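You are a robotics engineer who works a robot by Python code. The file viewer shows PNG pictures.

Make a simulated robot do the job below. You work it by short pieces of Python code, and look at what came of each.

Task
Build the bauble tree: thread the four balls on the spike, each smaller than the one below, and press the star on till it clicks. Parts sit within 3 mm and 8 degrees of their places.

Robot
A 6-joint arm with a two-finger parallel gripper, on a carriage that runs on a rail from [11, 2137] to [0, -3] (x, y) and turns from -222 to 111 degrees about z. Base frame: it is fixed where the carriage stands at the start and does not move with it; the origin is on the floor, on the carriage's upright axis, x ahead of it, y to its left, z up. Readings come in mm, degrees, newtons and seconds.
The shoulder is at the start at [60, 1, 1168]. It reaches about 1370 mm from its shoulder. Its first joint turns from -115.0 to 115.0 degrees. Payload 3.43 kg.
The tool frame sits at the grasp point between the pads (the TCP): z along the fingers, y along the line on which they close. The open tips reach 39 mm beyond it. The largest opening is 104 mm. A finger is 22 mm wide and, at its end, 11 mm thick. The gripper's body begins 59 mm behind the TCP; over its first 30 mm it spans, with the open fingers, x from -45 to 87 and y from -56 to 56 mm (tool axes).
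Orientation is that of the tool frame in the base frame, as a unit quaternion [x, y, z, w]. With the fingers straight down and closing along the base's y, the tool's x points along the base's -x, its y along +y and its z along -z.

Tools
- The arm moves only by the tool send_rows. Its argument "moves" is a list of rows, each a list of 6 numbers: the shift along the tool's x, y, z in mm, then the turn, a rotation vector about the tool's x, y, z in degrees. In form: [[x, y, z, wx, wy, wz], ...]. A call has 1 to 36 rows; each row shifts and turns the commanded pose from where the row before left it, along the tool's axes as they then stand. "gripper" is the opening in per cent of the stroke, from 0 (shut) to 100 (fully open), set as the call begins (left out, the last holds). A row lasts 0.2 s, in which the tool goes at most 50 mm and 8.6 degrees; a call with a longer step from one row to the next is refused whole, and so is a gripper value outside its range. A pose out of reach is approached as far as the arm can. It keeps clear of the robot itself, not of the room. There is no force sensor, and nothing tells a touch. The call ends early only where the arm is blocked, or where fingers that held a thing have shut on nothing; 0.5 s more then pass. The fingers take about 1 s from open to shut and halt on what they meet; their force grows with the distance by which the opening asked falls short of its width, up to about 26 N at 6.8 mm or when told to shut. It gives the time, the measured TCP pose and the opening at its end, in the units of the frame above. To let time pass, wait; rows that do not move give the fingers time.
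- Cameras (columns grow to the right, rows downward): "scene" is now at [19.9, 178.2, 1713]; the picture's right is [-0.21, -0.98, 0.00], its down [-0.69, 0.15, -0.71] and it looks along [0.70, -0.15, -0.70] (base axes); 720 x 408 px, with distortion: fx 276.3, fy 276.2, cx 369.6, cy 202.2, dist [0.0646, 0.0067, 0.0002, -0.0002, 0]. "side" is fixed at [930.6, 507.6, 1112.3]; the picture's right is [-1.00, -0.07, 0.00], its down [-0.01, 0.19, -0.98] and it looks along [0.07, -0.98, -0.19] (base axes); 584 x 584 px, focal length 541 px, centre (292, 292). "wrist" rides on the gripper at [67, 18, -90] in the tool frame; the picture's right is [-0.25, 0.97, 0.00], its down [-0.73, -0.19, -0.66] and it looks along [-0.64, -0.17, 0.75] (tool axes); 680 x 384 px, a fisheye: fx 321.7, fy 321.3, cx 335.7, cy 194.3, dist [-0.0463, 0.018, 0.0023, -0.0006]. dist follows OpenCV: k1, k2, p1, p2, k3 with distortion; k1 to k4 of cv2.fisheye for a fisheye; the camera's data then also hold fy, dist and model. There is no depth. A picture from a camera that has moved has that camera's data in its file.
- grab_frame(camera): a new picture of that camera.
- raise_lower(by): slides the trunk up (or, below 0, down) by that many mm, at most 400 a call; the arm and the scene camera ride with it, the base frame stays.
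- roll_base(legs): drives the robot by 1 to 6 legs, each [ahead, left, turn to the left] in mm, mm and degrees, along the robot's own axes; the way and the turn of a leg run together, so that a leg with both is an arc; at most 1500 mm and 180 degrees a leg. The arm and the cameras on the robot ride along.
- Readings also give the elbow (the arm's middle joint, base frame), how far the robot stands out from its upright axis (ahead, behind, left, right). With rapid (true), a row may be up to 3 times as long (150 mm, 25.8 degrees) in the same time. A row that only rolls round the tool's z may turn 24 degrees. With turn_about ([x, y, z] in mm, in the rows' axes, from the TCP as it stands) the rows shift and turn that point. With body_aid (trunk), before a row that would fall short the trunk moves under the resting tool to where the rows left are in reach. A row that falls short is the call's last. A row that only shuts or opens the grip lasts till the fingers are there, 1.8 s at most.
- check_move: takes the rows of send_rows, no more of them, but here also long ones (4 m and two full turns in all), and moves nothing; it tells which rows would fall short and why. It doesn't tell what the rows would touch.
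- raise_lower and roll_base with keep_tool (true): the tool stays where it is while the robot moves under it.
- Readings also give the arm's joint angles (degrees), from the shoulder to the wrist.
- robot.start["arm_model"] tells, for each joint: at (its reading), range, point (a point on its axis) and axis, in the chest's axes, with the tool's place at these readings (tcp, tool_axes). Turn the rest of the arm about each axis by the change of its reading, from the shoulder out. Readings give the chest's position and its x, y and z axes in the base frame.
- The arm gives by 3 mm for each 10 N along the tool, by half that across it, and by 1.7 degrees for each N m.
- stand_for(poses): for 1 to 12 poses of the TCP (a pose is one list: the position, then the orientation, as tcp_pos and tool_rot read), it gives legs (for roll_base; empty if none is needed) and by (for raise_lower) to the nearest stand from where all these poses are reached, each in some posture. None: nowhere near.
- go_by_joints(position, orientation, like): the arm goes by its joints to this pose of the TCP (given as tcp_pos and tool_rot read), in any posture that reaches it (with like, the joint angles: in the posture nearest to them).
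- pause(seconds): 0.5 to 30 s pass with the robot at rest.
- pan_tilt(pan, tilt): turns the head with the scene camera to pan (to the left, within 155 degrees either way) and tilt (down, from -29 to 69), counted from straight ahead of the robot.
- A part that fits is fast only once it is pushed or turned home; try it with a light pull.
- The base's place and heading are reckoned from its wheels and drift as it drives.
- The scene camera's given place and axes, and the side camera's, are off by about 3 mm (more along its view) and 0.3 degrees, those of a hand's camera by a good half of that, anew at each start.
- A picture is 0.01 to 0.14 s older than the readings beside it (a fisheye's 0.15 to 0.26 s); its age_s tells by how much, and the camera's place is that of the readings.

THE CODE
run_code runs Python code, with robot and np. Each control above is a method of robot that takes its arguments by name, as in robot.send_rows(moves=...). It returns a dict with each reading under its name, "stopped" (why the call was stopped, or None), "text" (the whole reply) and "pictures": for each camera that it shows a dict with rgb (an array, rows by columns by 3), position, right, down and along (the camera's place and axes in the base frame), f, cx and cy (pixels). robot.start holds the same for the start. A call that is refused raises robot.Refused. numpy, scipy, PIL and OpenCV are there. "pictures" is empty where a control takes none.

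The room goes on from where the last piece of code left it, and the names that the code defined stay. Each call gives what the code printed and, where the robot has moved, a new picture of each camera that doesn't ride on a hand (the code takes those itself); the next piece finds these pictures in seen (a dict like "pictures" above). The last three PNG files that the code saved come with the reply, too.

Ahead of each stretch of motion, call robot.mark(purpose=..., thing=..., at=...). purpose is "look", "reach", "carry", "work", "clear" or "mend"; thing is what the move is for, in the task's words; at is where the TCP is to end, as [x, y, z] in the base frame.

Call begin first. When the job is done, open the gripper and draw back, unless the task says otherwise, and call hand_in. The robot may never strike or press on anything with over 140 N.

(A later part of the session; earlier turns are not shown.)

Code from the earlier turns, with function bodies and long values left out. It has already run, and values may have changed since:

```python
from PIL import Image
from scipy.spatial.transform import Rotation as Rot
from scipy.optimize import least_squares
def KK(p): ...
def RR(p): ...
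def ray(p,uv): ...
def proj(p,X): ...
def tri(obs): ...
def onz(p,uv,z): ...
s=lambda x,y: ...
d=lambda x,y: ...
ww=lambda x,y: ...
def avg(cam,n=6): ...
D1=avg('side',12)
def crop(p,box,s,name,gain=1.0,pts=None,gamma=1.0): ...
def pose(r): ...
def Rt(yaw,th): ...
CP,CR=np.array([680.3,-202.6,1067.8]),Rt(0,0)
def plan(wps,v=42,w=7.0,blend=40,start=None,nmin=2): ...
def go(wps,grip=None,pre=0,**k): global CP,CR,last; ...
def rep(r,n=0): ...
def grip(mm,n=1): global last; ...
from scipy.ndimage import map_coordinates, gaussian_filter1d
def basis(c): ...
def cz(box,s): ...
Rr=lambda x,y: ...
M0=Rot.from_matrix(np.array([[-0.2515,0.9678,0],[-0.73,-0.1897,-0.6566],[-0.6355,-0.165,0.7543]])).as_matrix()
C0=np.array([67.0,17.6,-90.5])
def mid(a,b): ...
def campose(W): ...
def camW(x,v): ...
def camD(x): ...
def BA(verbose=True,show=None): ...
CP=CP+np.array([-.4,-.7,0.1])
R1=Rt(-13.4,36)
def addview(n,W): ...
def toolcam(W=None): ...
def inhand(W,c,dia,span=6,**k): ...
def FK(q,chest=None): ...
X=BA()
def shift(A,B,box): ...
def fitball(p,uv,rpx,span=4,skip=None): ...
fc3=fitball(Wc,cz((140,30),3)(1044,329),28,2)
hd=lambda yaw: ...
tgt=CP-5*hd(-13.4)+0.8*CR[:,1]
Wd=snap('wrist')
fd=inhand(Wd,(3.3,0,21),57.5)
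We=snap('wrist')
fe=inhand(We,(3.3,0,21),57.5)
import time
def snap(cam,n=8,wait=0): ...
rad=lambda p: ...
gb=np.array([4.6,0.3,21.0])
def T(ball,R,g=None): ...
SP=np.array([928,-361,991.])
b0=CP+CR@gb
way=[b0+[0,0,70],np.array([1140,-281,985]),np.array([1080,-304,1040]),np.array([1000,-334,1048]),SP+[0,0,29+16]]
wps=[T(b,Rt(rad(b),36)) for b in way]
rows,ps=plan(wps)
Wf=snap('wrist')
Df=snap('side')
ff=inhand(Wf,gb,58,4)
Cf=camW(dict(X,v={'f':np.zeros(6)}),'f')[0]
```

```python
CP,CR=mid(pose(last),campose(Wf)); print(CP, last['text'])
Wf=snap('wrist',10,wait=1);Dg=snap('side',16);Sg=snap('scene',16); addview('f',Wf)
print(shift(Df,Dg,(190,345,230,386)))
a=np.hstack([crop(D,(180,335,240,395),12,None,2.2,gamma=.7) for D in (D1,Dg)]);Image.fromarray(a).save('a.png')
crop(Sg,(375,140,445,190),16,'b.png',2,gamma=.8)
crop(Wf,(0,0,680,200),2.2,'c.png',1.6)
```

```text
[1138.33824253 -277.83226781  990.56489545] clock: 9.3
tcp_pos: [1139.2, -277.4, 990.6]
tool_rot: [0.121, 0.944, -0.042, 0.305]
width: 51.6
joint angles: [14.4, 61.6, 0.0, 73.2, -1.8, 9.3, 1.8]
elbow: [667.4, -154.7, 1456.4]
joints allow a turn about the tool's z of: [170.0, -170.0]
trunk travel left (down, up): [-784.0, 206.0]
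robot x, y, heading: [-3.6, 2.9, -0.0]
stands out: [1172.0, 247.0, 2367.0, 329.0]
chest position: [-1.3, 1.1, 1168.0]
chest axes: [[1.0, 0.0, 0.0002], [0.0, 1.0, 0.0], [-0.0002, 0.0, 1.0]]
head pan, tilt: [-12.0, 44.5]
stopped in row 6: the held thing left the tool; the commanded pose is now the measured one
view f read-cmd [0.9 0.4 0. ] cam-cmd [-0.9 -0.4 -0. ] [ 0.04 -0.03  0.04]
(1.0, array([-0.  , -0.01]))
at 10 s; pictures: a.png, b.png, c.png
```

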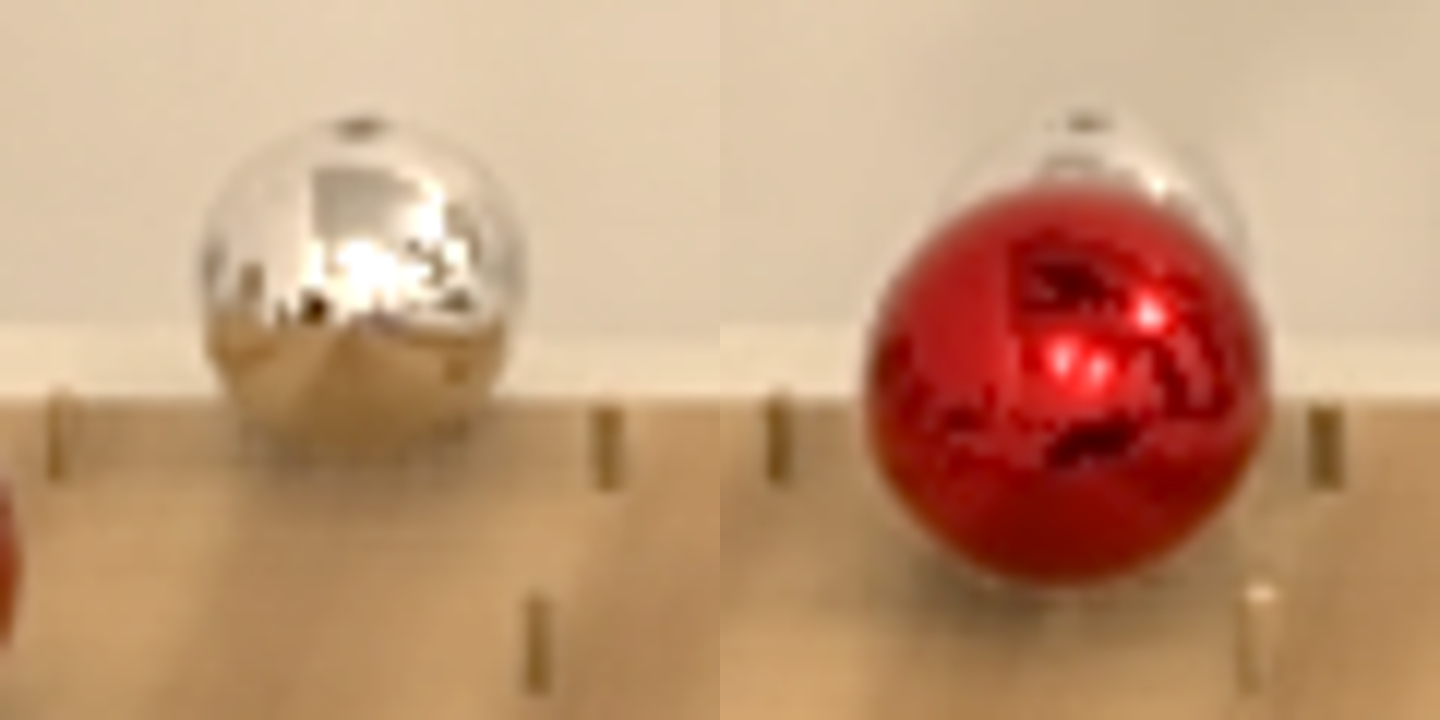

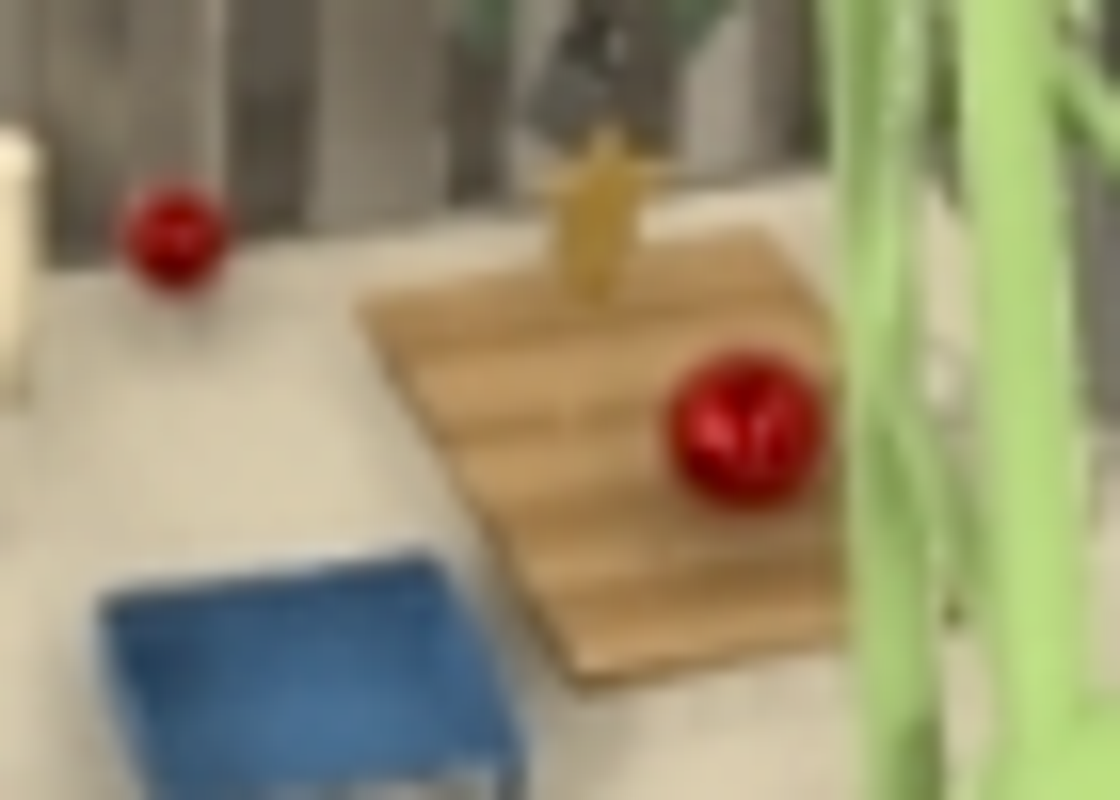

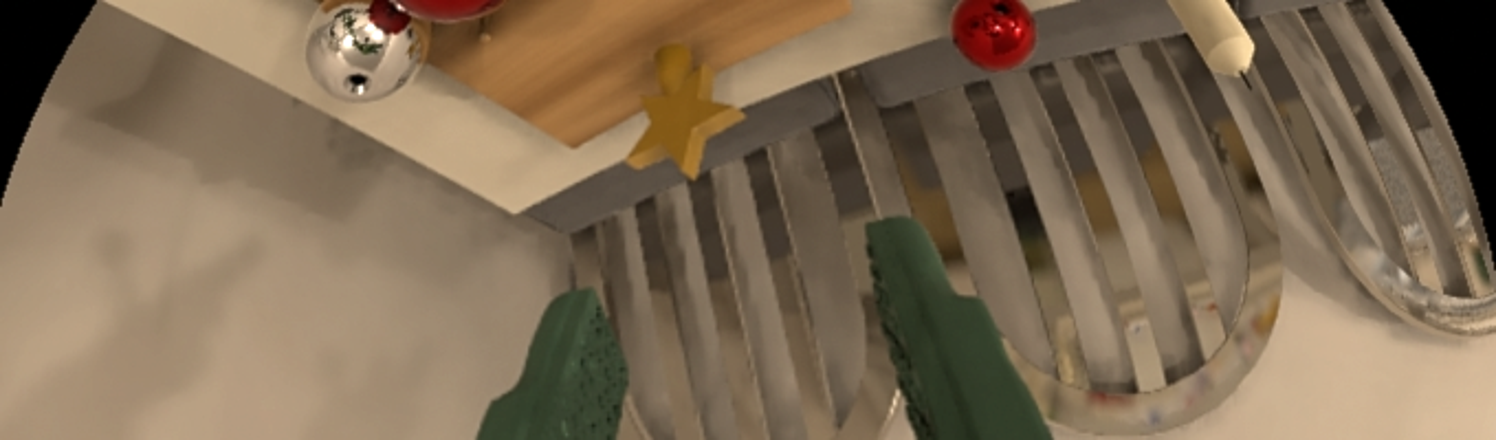

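```python
def chk(wps,start=None):
    p,r=CP,CR;rows=[]
    for a,b in wps:
        rows.append([float(x) for x in np.r_[r.T@(np.array(a)-p),np.degrees(Rot.from_matrix(r.T@b).as_rotvec())]]);p,r=np.array(a),b
    return robot.check_move(moves=rows)['text']
_go=go
def go(wps,grip=None,**k):
    global CP,CR
    rows,_=plan(wps,**{a:b for a,b in k.items() if a!='pre'}); t=robot.check_move(moves=rows)['text']
    assert t.startswith('every row is in reach'),t
    r=_go(wps,grip,**k)
    if r['stopped']:
        CP,CR=pose(r); raise RuntimeError(r['stopped'])
    return r
DD=camD(X)
def withimg(C,W): return dict(C,rgb=W['rgb'],fl=W['fl'])
g=fitball(withimg(DD,Dg),cz((180,335),12)(348,387),17,1.5)
B1=onz(DD,g['uv'],820.5);print(B1,2*np.sin(g['al'])*np.linalg.norm(B1-DD['position']))
def onsph(C,uv,c,r):
    d=ray(C,uv);o=C['position']-c;b=d@o;t=-b-np.sqrt(max(b*b-(o@o-r*r),0));n=o+t*d;return n/np.linalg.norm(n)
def azel(n): return np.degrees([np.arctan2(n[1],n[0]),np.arcsin(n[2]/np.linalg.norm(n))]).round(1)
print(azel(onsph(DD,cz((180,335),12)(465,370),B1,28.4)))
for yaw in (-60,-45,-35,-22,-10,0,15):
    R=Rt(yaw,36); print(yaw,chk([T([1080,-304,1040],R),T(SP+[0,0,45],R),T([928,-361,828],R)])[:150])
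for th in (25,45,55):
    R=Rt(-22,th); print('th',th,chk([T([1080,-304,1040],Rt(-16,th)),T(SP+[0,0,45],R),T([928,-361,828],R)])[:150])
```

```text
[1126.0848689  -341.42109371  820.5       ] 54.84484926926786
[138.5  17.3]
-60 every row is in reach
-45 every row is in reach
-35 every row is in reach
-22 would fall short: row 2, 3 (row 2: joint 4 at its end (1 is at the shoulder); short by 33.0 mm and 1.0 degrees; no clear posture reaches the last pose
-10 would fall short: row 2, 3 (row 2: the arm would meet the robot's body; short by 73.0 mm and 0.0 degrees; no clear posture reaches the last pose from 
0 would fall short: row 2, 3 (row 2: the arm would meet the robot's body; short by 110.0 mm and 0.0 degrees; no clear posture reaches the last pose from
15 would fall short: row 2, 3 (row 2: the arm would meet the robot's body; short by 153.0 mm and 0.0 degrees; no clear posture reaches the last pose from
th 25 would fall short: row 2, 3 (row 2: the arm would meet the robot's body; short by 32.0 mm and 1.0 degrees; no clear posture reaches the last pose from 
th 45 would fall short: row 2, 3 (row 2: the arm would meet the robot's body; short by 33.0 mm and 1.0 degrees; no clear posture reaches the last pose from 
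th 55 would fall short: row 2, 3 (row 2: the arm would meet the robot's body; short by 33.0 mm and 1.0 degrees; no clear posture reaches the last pose from
at 10 s; pictures: scene, side
```

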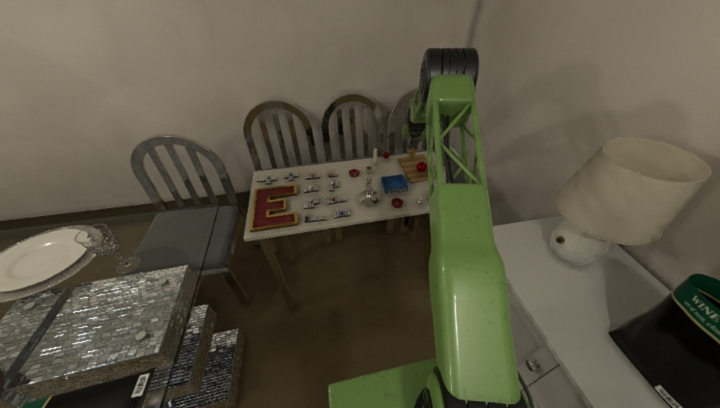

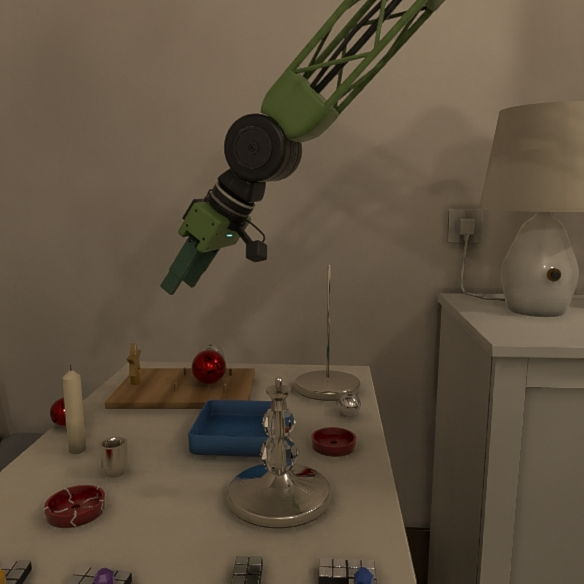

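```python
B1=np.array([1125.5,-340.5,820.5]); R1=Rt(-41,18)
robot.mark(purpose='mend',thing='largest ball',at=list(B1-R1[:,2]*10))
go([T(B1,R1,np.array([-8,0,85]))],grip=74)
Wg=snap('wrist',10,wait=.8);Dg=snap('side');addview('g',Wg)
def cw(v,W=None):
    C=camW(dict(X,v={v:X['v'].get(v,np.zeros(6))}),v)[0]
    return withimg(C,W) if W is not None else C
fg=inhand(Wg,(-8,0,85),57.5,7)
crop(Wg,(0,0,680,384),2,'a.png',1.6,pts=fg['pts'])
u,v=fg['uv'].astype(int); print(u-65,v-65)
crop(Wg,(u-65,v-65,u+65,v+65),8,'b.png',2,gamma=.7)
```

```text
7 rows stopped None cmd [1099.9 -318.3  898.9] err [-0.2 -0.4 -1. ] roterr [ 0.01 -0.18  0.11] w 74.1 chest [-1.1, 1.1, 1168.0] q [15.6, 68.4, 0.0, 64.3, -14.4, 31.7, 36.6]
view g read-cmd [-0.2 -0.4 -1. ] cam-cmd [ 0.4 -1.6 -1.6] [ 0.12 -0.11  0.03]
ball in tool [-10.7   -3.38  86.02] n [-4.4  4.4 -0.9] uv [334.21 104.06] sin 0.14717
269 39
at 12 s; pictures: scene, side, a.png, b.png
```

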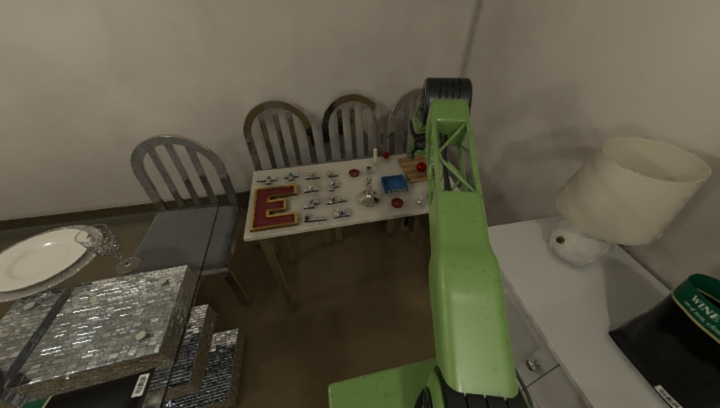

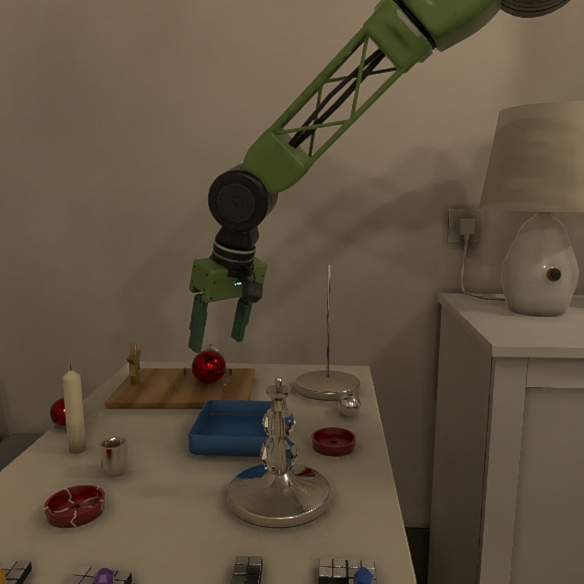

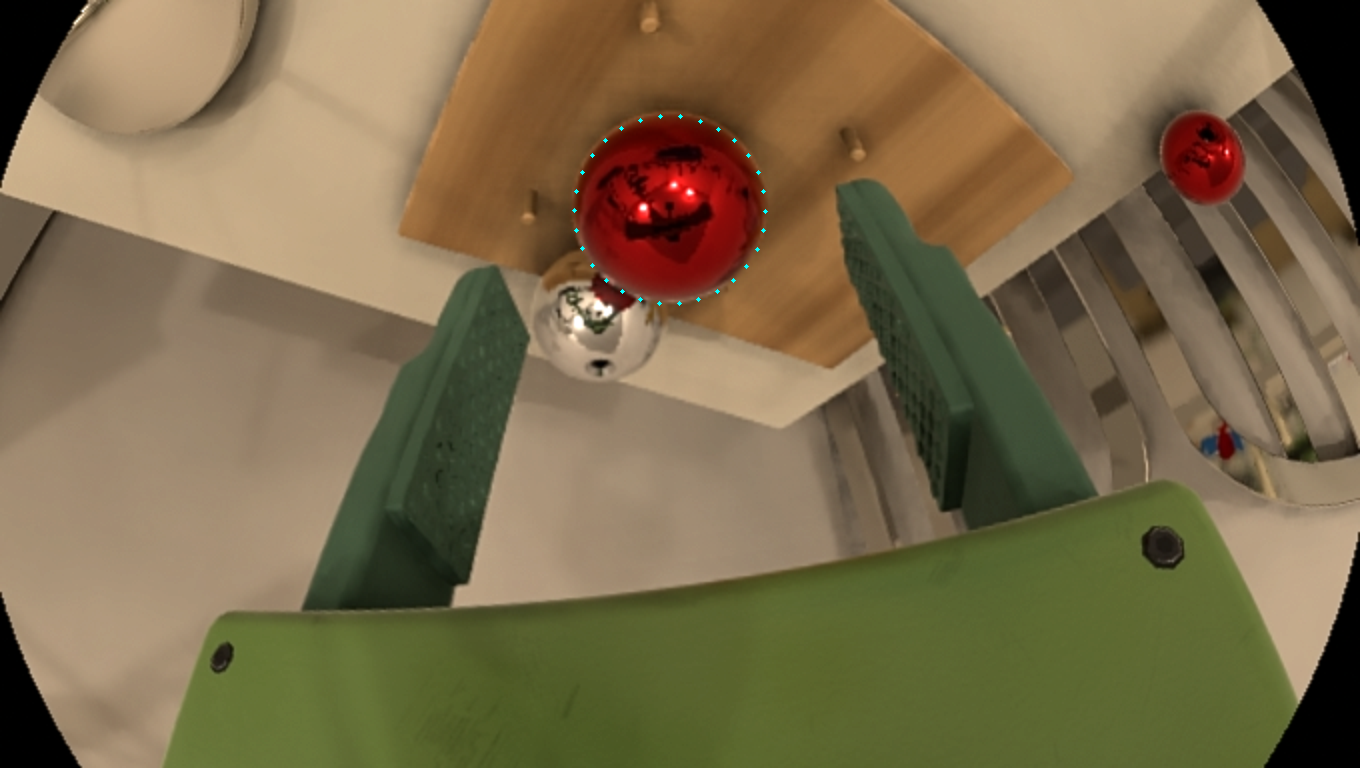

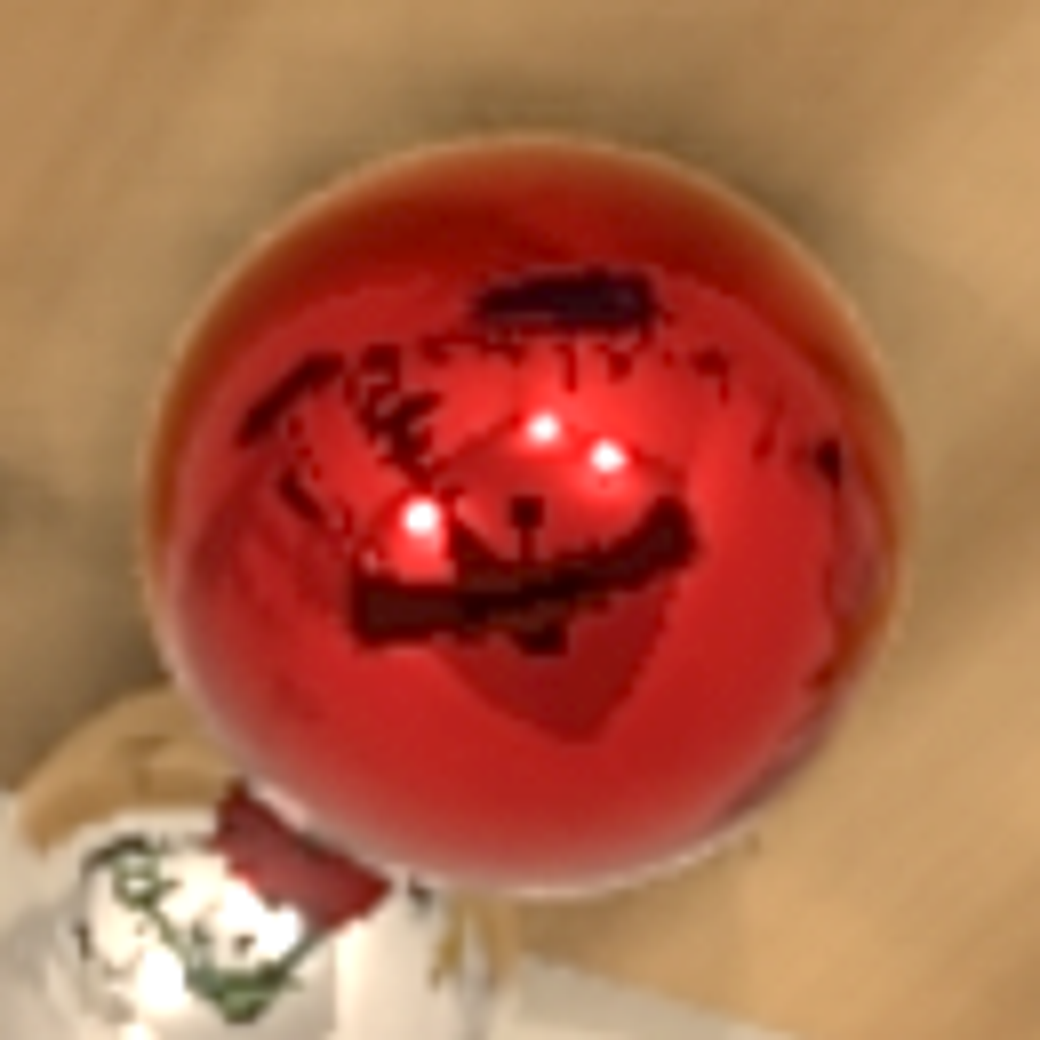

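```python
Wg=snap('wrist',30);Dg=snap('side',20);Sg=snap('scene',20)
Cg=cw('g',Wg)
g=fitball(withimg(DD,Dg),g['uv'],17,1.5)
B1,e=tri([(Cg,fg['uv']),(DD,g['uv'])]);print(B1,e,2*np.sin(fg['al'])*np.linalg.norm(B1-Cg['position']))
n=onsph(Cg,cz((269,39),8)(780,768),B1,28.7);print(n,azel(n))
crop(Wg,(330,100,395,165),16,'a.png',2,gamma=.8)
a=np.hstack([crop(D,(185,343,233,391),15,None,2.4,gamma=.7,pts=q) for D,q in ((Dg,None),(Df,proj(DD,B1+28.7*n)))]);Image.fromarray(a).save('b.png')
crop(Wf,(130,0,250,50),11,'c.png',2,gamma=.8,pts=proj(cw('f'),B1+28.7*n)); print(proj(cw('f'),B1+28.7*n))
```

```text
[1126.8 -346.3  818.6] [array([0.6, 0.5]), array([0.3, 0.1])] 57.96735333862705
[0.50028069 0.24714139 0.82984358] [26.3 56.1]
[226.3674513   -2.08145114]
at 12 s; pictures: a.png, b.png, c.png
```

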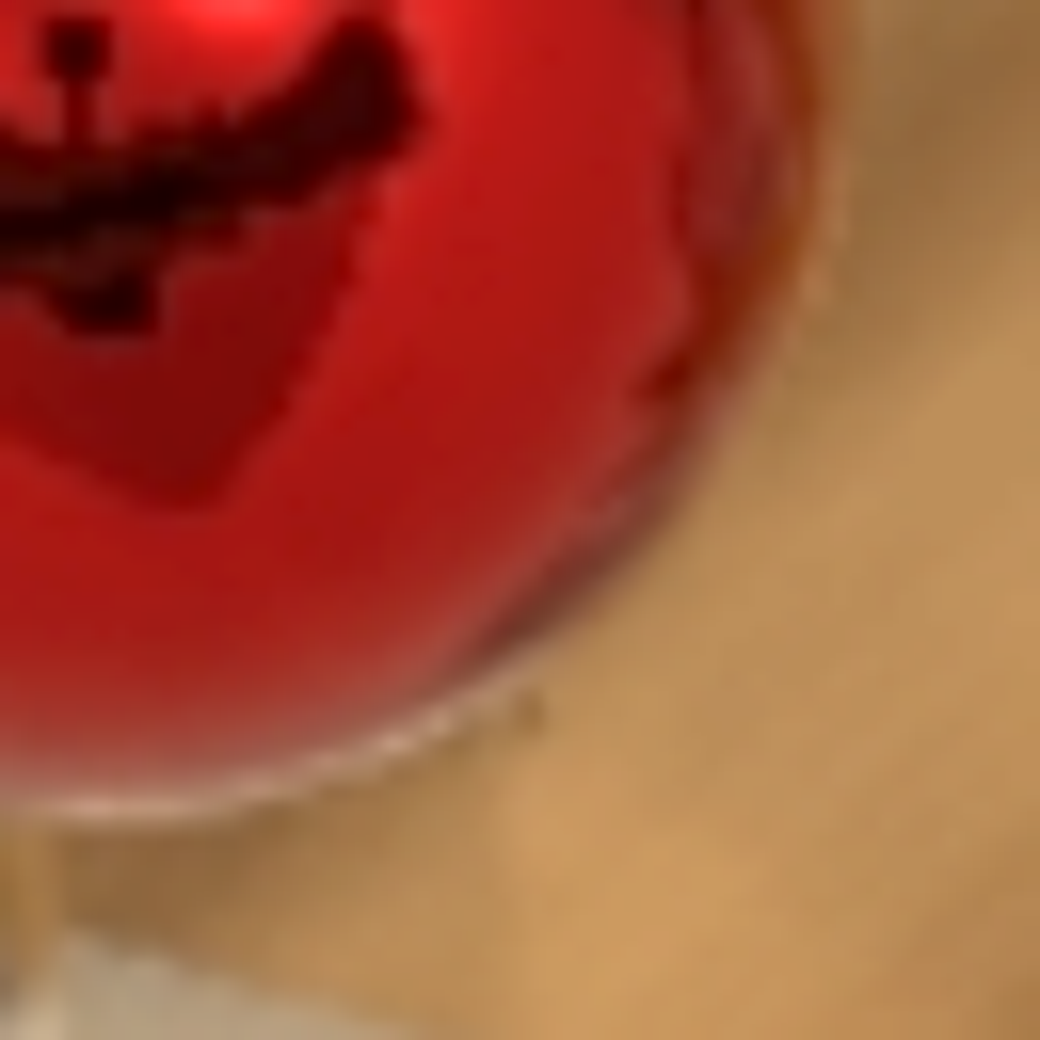

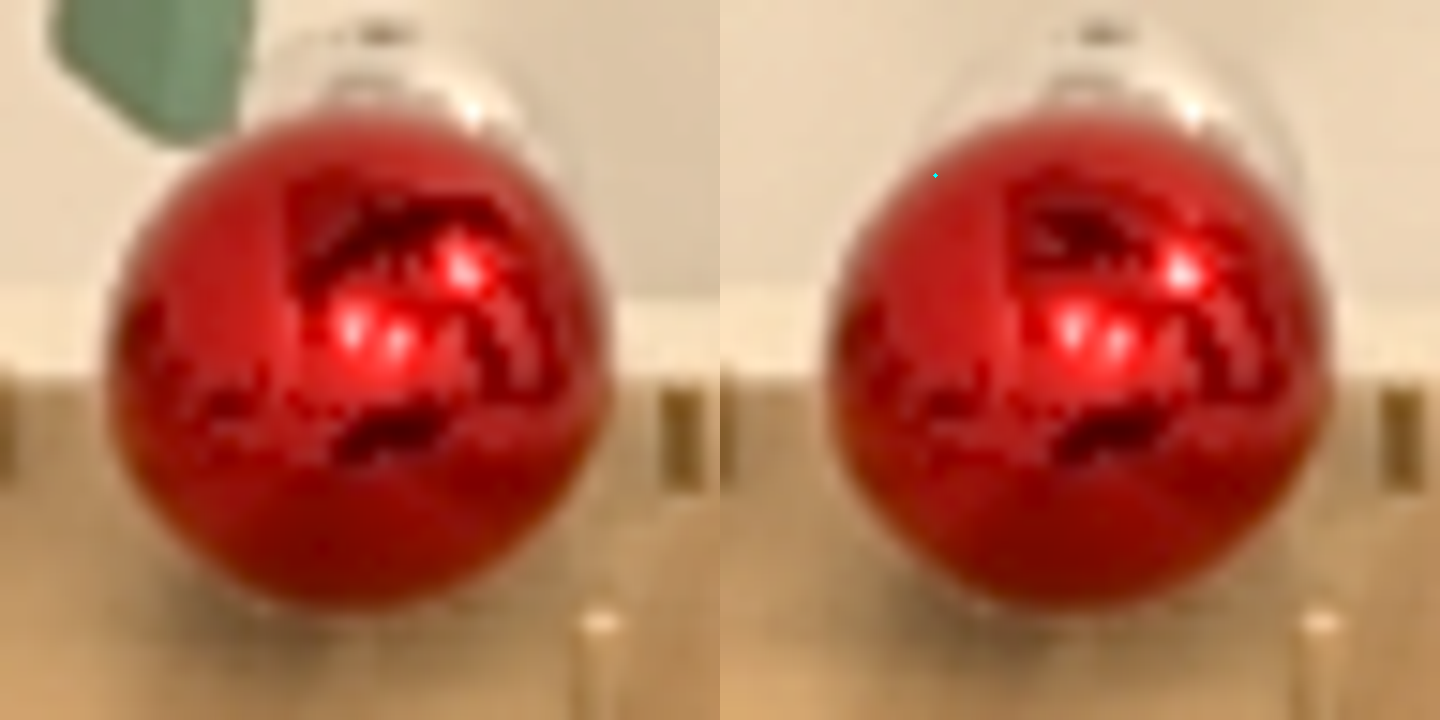

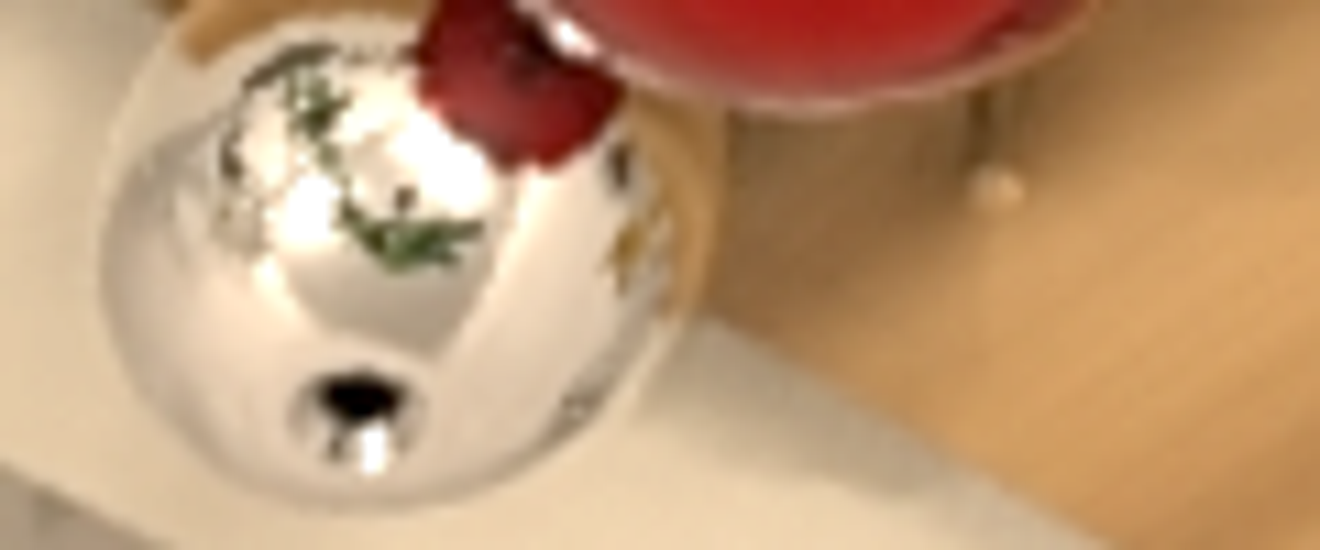

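```python
def unwrap(C,f,lo=.72,hi=1.1,h=240,gain=2.2):
    c=ray(C,f['uv']); b=np.cross([0,0,1.],c);b/=np.linalg.norm(b);a=np.cross(c,b)
    ph=np.radians(np.arange(0,360,.25));t=f['al']*np.linspace(hi,lo,h)
    D=np.cos(t)[:,None,None]*c+np.sin(t)[:,None,None]*(np.cos(ph)[None,:,None]*a+np.sin(ph)[None,:,None]*b)
    q=proj(C,C['position']+200*D.reshape(-1,3))
    o=np.stack([map_coordinates(C['fl'][...,j],[q[:,1],q[:,0]],order=3).reshape(h,-1) for j in range(3)],-1)
    return np.clip(255*(np.clip(o,0,255)/255*gain)**.75,0,255).astype(np.uint8),a,b
u1,a1,b1=unwrap(Cg,fg,h=300);u2,a2,b2=unwrap(withimg(DD,Dg),g,.5,1.2,300)
print(a1,b1,a2,b2)
Image.fromarray(np.vstack([u1,u2])).save('a.png')
crop(Sg,(410,155,434,179),36,'b.png',2.2,gamma=.75)
```

```text
[ 0.47280843 -0.56267     0.67812584] [ 0.76559386  0.64332421 -0.        ] [ 0.06977306 -0.30579868  0.94953614] [ 0.97494416  0.22244973 -0.        ]
at 12 s; pictures: a.png, b.png
```

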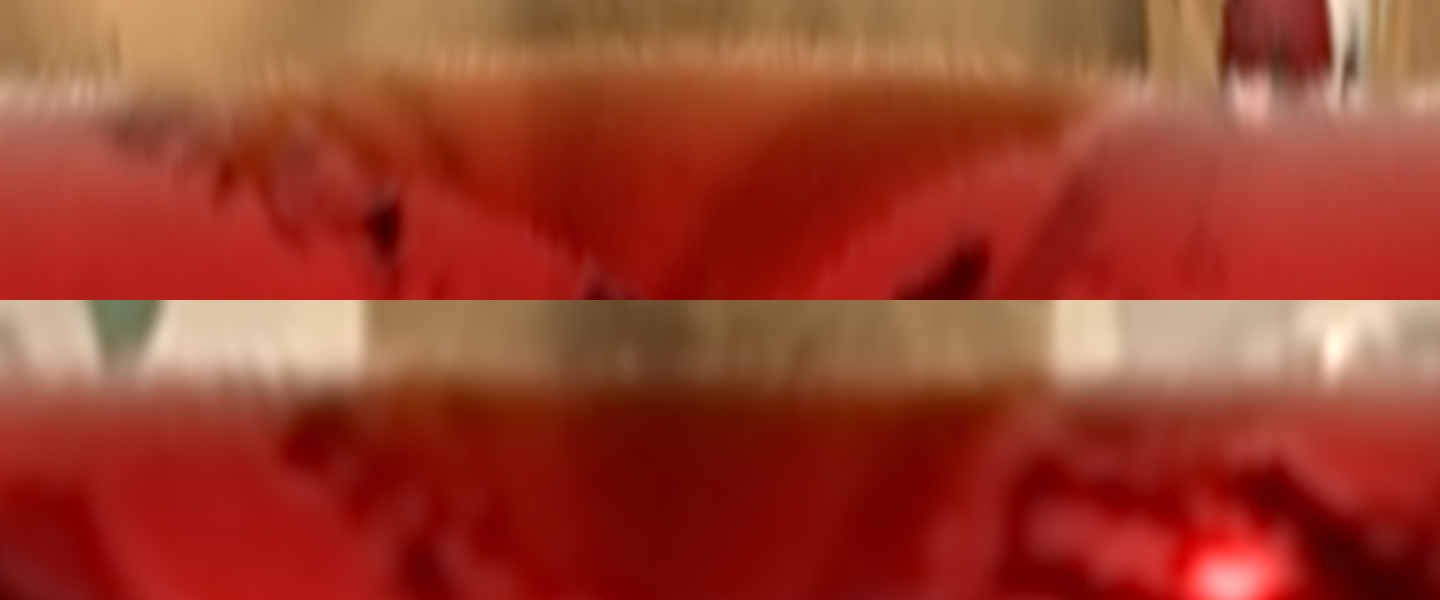

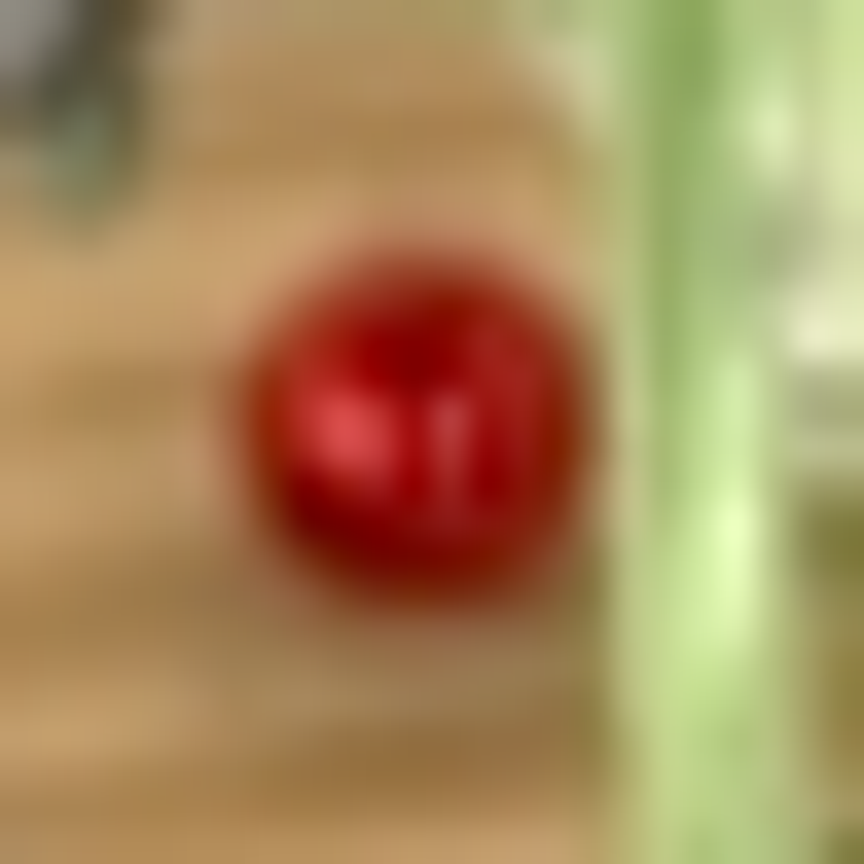

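```python
def IK(P,R,q0):
    idx=[0,1,3,4,5,6]
    def f(z):
        q=np.zeros(7);q[idx]=z;p,r,_=FK(q);return np.r_[p-P,200*Rot.from_matrix(r@R.T).as_rotvec(),0.002*(z-np.array(q0)[idx])]
    s=least_squares(f,np.array(q0,float)[idx],max_nfev=40);q=np.zeros(7);q[idx]=s.x;return q,np.linalg.norm(s.fun[:6])
Z180=np.diag([-1.,-1,1])
def Rz(a): return Rot.from_euler('z',a,degrees=True).as_matrix()
def boxpts(lo,hi,st=4):
    g=np.array(np.meshgrid(*[np.linspace(l,h,max(2,int((h-l)/st)+1)) for l,h in zip(lo,hi)],indexing='ij')).reshape(3,-1).T
    return g[(np.isclose(g,lo)|np.isclose(g,hi)).any(1)]
def handpts(w):
    dz=-(104-w)*.184;o={}
    f=np.r_[boxpts((-11,w/2,8+dz),(11,w/2+12,39+dz),2.5),boxpts((-12,w/2,-50+dz),(12,w/2+20,8+dz))]
    o['f+']=f;o['f-']=f*[1,-1,1]
    o['body']=np.r_[boxpts((-25,-57,-115),(25,57,-59),5),boxpts((-45,-20,-110),(-25,20,-62),5),boxpts((-33,-33,-170),(33,33,-115),8)]
    o['cam']=np.r_[boxpts((-13,-13,-25),(13,13,3))@M0+C0+[1.5,0,0],boxpts((30,0,-135),(80,22,-105),6)]
    return o
def sph(c,r): return lambda p:np.linalg.norm(p-np.array(c),axis=1)-r
def cyl(x,y,r,top):
    def f(p):
        a=np.hypot(p[:,0]-x,p[:,1]-y)-r;b=p[:,2]-top;return np.where((a>0)&(b>0),np.hypot(a,b),np.maximum(a,b))
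    return f
def box(c,yaw,hx,hy,top):
    def f(p):
        q=np.abs((p-np.r_[c,0])@Rz(yaw))-[hx,hy,top];return np.linalg.norm(np.maximum(q,0),axis=1)+np.minimum(q.max(1),0)
    return f
print('pegs',[onz(Cg,(u/2-.5,v/2-.5),805).round(1) for u,v in ((650,24),(528,215),(857,154))],'board',[onz(Cg,(u/2-.5,v/2-.5),791.5).round(1) for u,v in ((399,233),(832,368),(1073,177))],'table',onz(Cg,(389,214),779))
print('table front',onz(cw('0'),(241,168),779),onz(cw('0'),(450,125),779),'b3',tri([(cw('c'),fc3['uv']),(Cg,(601,78.5)),(cw('f'),(451.3,13.5))]))
OB=dict(table=box((1080,100),4,270,620,779.5),board=box((1162,-337),4.2,111,78,792),spike=cyl(928,-361,2.5,992),disc=cyl(928,-361,56,799),
 b2=sph((1137,-403,816),25),b3=sph((1308,-197,800),21),b4=sph((895,-257,795),17),star=box((1250,-335),9,7,31,864),candle=cyl(1250,-119,12,897),cup=cyl(1173,-72,14,818),
 bin=box((1055,-172),2,48,60,810),crystal=cyl(980,-27,20,915),dish=cyl(920,-152,29,795),
 pA=cyl(1098,-387,2.5,806),pB=cyl(1177,-382,2.5,806),pC=cyl(1093,-303.5,2.5,806),pD=cyl(1171.5,-303.5,2.5,806))
def sim(wps,w,skip=(),q0=None,start=None,every=1,joints=True,**k):
    rows,ps=plan(wps,start=start,**k);q=np.array(q0 if q0 is not None else last['joint angles']);H=handpts(w);best={};Q=[]
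    for i,(P,R) in enumerate(ps):
        q,e=IK(P,R,q);J=FK(q)[2];Q.append(np.r_[q[[0,1,3,4,5,6]],e])
        parts={n:(P+h@R.T,0) for n,h in H.items()};parts['wrist']=(J[5:6],68);parts['fore']=(J[5]+np.linspace(.15,1.3,20)[:,None]*(J[4]-J[5]),60)
        for on,f in OB.items():
            if on in skip: continue
            for n,(pp,r) in parts.items():
                dd=f(pp).min()-r
                if dd<best.get(on,(1e9,))[0]:best[on]=(round(float(dd),1),n,i)
    Q=np.array(Q);print(len(rows),'rows; near:',sorted([(v,k) for k,v in best.items() if v[0]<35]))
    if joints: print(' qmin',Q.min(0).round(0),'qmax',Q.max(0).round(0),'end',Q[-1].round(0),'maxstep',np.abs(np.diff(Q,axis=0)).max(0).round(0))
    return q,ps[-1]
np.set_printoptions(suppress=True,linewidth=200)
B1=np.array([1126.6,-346,819.8]);gb=np.array([0,0,9.])
Rg=Rt(3,0)@Z180
q,s0=sim([T(B1,Rt(-95,0),np.array([0,0,85])),T(B1,Rg,np.array([0,0,80]))],72,w=20)
q,s0=sim([T(B1,Rg)],70,q0=q,start=s0,v=15)
for yaw in (-35,-50,-65):
    Rp=Rt(yaw,63)@Z180
    sim([T(B1+[0,0,60],Rg),T([1080,-345,1000],Rt(-15,25)@Z180),T(SP+[0,0,50],Rp),T([928,-361,827.5],Rp)],58,q0=q,start=s0)
```

```text
pegs [array([1090.1, -301.9,  805. ]), array([1094.7, -381. ,  805. ]), array([1170.5, -302.2,  805. ])] board [array([1058.5, -422.9,  791.5]), array([1277.2, -410.1,  791.5]), array([1265.7, -251.8,  791.5])] table [1317.67018061 -490.38152622  779.        ]
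table front [ 845.52984509 -393.02240005  779.        ] [847.62441189 -80.68702475 779.        ] b3 (array([1297.1, -193.8,  802.2]), [array([-1.3,  0.2]), array([0.1, 0.5]), array([ 0.9, -0.6])])
Traceback (most recent call last):
  File "code24", line 50, in <module>
    q,s0=sim([T(B1,Rt(-95,0),np.array([0,0,85])),T(B1,Rg,np.array([0,0,80]))],72,w=20)
         ~~~^^^^^^^^^^^^^^^^^^^^^^^^^^^^^^^^^^^^^^^^^^^^^^^^^^^^^^^^^^^^^^^^^^^^^^^^^^
TypeError: sim() got multiple values for argument 'w'
at 12 s; pictures: none, as the robot has not moved
```

```python
OB.update(table=box((1082,110),0,237,600,779.5),board=box((1162,-337),3.6,111,80,792),b3=sph((1298,-194,801),21),pA=cyl(1096,-384,3,806),pC=cyl(1091.5,-303,3,806))
q,s0=sim([T(B1,Rt(-105,0),np.array([0,0,85])),T(B1,Rg,np.array([0,0,75]))],72)
q,s0=sim([T(B1,Rg)],70,q0=q,start=s0,v=15)
for yaw in (-35,-50,-65):
    Rp=Rt(yaw,63)@Z180
    sim([T(B1+[0,0,60],Rg),T([1080,-345,1000],Rt(-15,25)@Z180),T(SP+[0,0,50],Rp),T([928,-361,827.5],Rp)],58,q0=q,start=s0)
```

```text
23 rows; near: [((21.7, 'f+', 22), 'b2')]
 qmin [ 16.  69.  36. -14.  33.  39.   0.] qmax [ 18.  79.  63.  -0.  66. 159.   0.] end [ 18.  79.  36.  -0.  65. 159.   0.] maxstep [0. 1. 3. 2. 3. 7. 0.]
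7 rows; near: [((-14.5, 'f+', 4), 'b2'), ((4.1, 'f-', 6), 'board'), ((16.6, 'f-', 6), 'table'), ((18.6, 'f+', 6), 'pA'), ((18.8, 'f-', 5), 'pC'), ((33.6, 'f-', 6), 'pD')]
 qmin [ 18.  79.  34.  -0.  63. 159.   0.] qmax [ 18.  83.  36.  -0.  65. 159.   0.] end [ 18.  83.  34.  -0.  63. 159.   0.] maxstep [0. 1. 1. 0. 0. 0. 0.]
20 rows; near: [((-8.5, 'f+', 0), 'b2'), ((8.9, 'f+', 19), 'disc'), ((19.4, 'f+', 0), 'pA'), ((19.7, 'f+', 0), 'board'), ((20.0, 'f-', 0), 'pC'), ((26.5, 'f+', 14), 'spike'), ((27.6, 'body', 19), 'b4'), ((28.4, 'f+', 19), 'table'), ((34.1, 'f-', 0), 'pD')]
 qmin [  18.   51.   34. -163.    2.  159.    0.] qmax [ 19.  82. 111.   4.  64. 358.   0.] end [  19.   68.  106. -163.   58.  358.    0.] maxstep [ 0.  5.  9. 80. 10. 83.  0.]
21 rows; near: [((-8.5, 'f+', 0), 'b2'), ((8.9, 'f+', 20), 'disc'), ((19.5, 'f+', 0), 'pA'), ((19.8, 'body', 20), 'b4'), ((19.9, 'f-', 0), 'board'), ((20.0, 'f-', 0), 'pC'), ((26.5, 'f+', 15), 'spike'), ((28.4, 'f+', 20), 'table'), ((34.1, 'f-', 0), 'pD')]
 qmin [  16.   52.   34. -143.    6.  159.    0.] qmax [ 19.  82. 108.   4.  64. 355.   0.] end [  16.   69.  103. -143.   56.  355.    0.] maxstep [ 1.  5.  9. 62. 10. 66.  0.]
23 rows; near: [((-8.5, 'f+', 0), 'b2'), ((8.9, 'f+', 22), 'disc'), ((16.1, 'body', 22), 'b4'), ((19.4, 'f+', 0), 'pA'), ((19.6, 'f+', 0), 'board'), ((19.9, 'f-', 0), 'pC'), ((26.5, 'f+', 17), 'spike'), ((28.4, 'f+', 22), 'table'), ((34.0, 'f-', 0), 'pD')]
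 qmin [  13.   53.   34. -122.   10.  159.    0.] qmax [ 19.  82. 103.   4.  64. 348.   0.] end [  13.   69.   98. -122.   56.  348.    0.] maxstep [ 1.  5.  9. 43.  9. 48.  0.]
at 12 s; pictures: none, as the robot has not moved
```

```python
Rg=Rt(-36,0)@Z180
wps=[T(B1,Rt(50,0),np.array([0,0,85])),T(B1,Rg,np.array([0,0,68]))]
q,s0=sim(wps,72)
q,s0=sim([T(B1,Rg)],68,q0=q,start=s0,v=15)
robot.mark(purpose='mend',thing='largest ball',at=list(T(B1,Rg)[0]))
go(wps,grip=68,w=8.2)
Wh=snap('wrist',12,wait=.8);Dh=snap('side');addview('h',Wh)
fh=inhand(Wh,(0,0,68),58,7)
crop(Wh,(0,0,680,384),2,'a.png',1.6,pts=fh['pts'])
u,v=fh['uv'].astype(int); print(u-65,v-65)
crop(Wh,(u-65,v-65,u+65,v+65),8,'b.png',2,gamma=.7)
crop(Dh,(170,230,290,350),8,'c.png',1.9)
```

```text
29 rows; near: [((24.5, 'f+', 28), 'b2')]
 qmin [  16.   68.   36.  -13.   32. -162.    0.] qmax [18. 79. 64.  1. 66. 33.  0.] end [  18.   79.   36.   -0.   65. -162.    0.] maxstep [ 0.  1.  3.  3.  3. 10.  0.]
7 rows; near: [((-0.3, 'f+', 5), 'pA'), ((4.4, 'f+', 6), 'board'), ((5.9, 'f+', 4), 'b2'), ((12.3, 'f-', 6), 'pD'), ((16.9, 'f+', 6), 'table')]
 qmin [  18.   79.   34.   -0.   63. -162.    0.] qmax [  18.   83.   36.   -0.   65. -162.    0.] end [  18.   83.   34.   -0.   63. -162.    0.] maxstep [0. 1. 1. 0. 0. 0. 0.]
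26 rows stopped None cmd [1126.6 -346.   887.8] err [ 0.9 -0.5 -0.6] roterr [-0.18 -0.18  0.14] w 68.4 chest [-1.0, 1.1, 1168.0] q [18.0, 78.9, 0.0, 36.3, 0.0, 64.7, -162.2]
view h read-cmd [ 0.9 -0.5 -0.6] cam-cmd [ 1.5  0.1 -0.1] [-0.02 -0.17  0.03]
ball in tool [-3.46 -0.32 75.5 ] n [ 1.   0.1 -2.7] uv [336.23  99.54] sin 0.15886
271 34
at 18 s; pictures: scene, side, a.png, b.png, c.png
```

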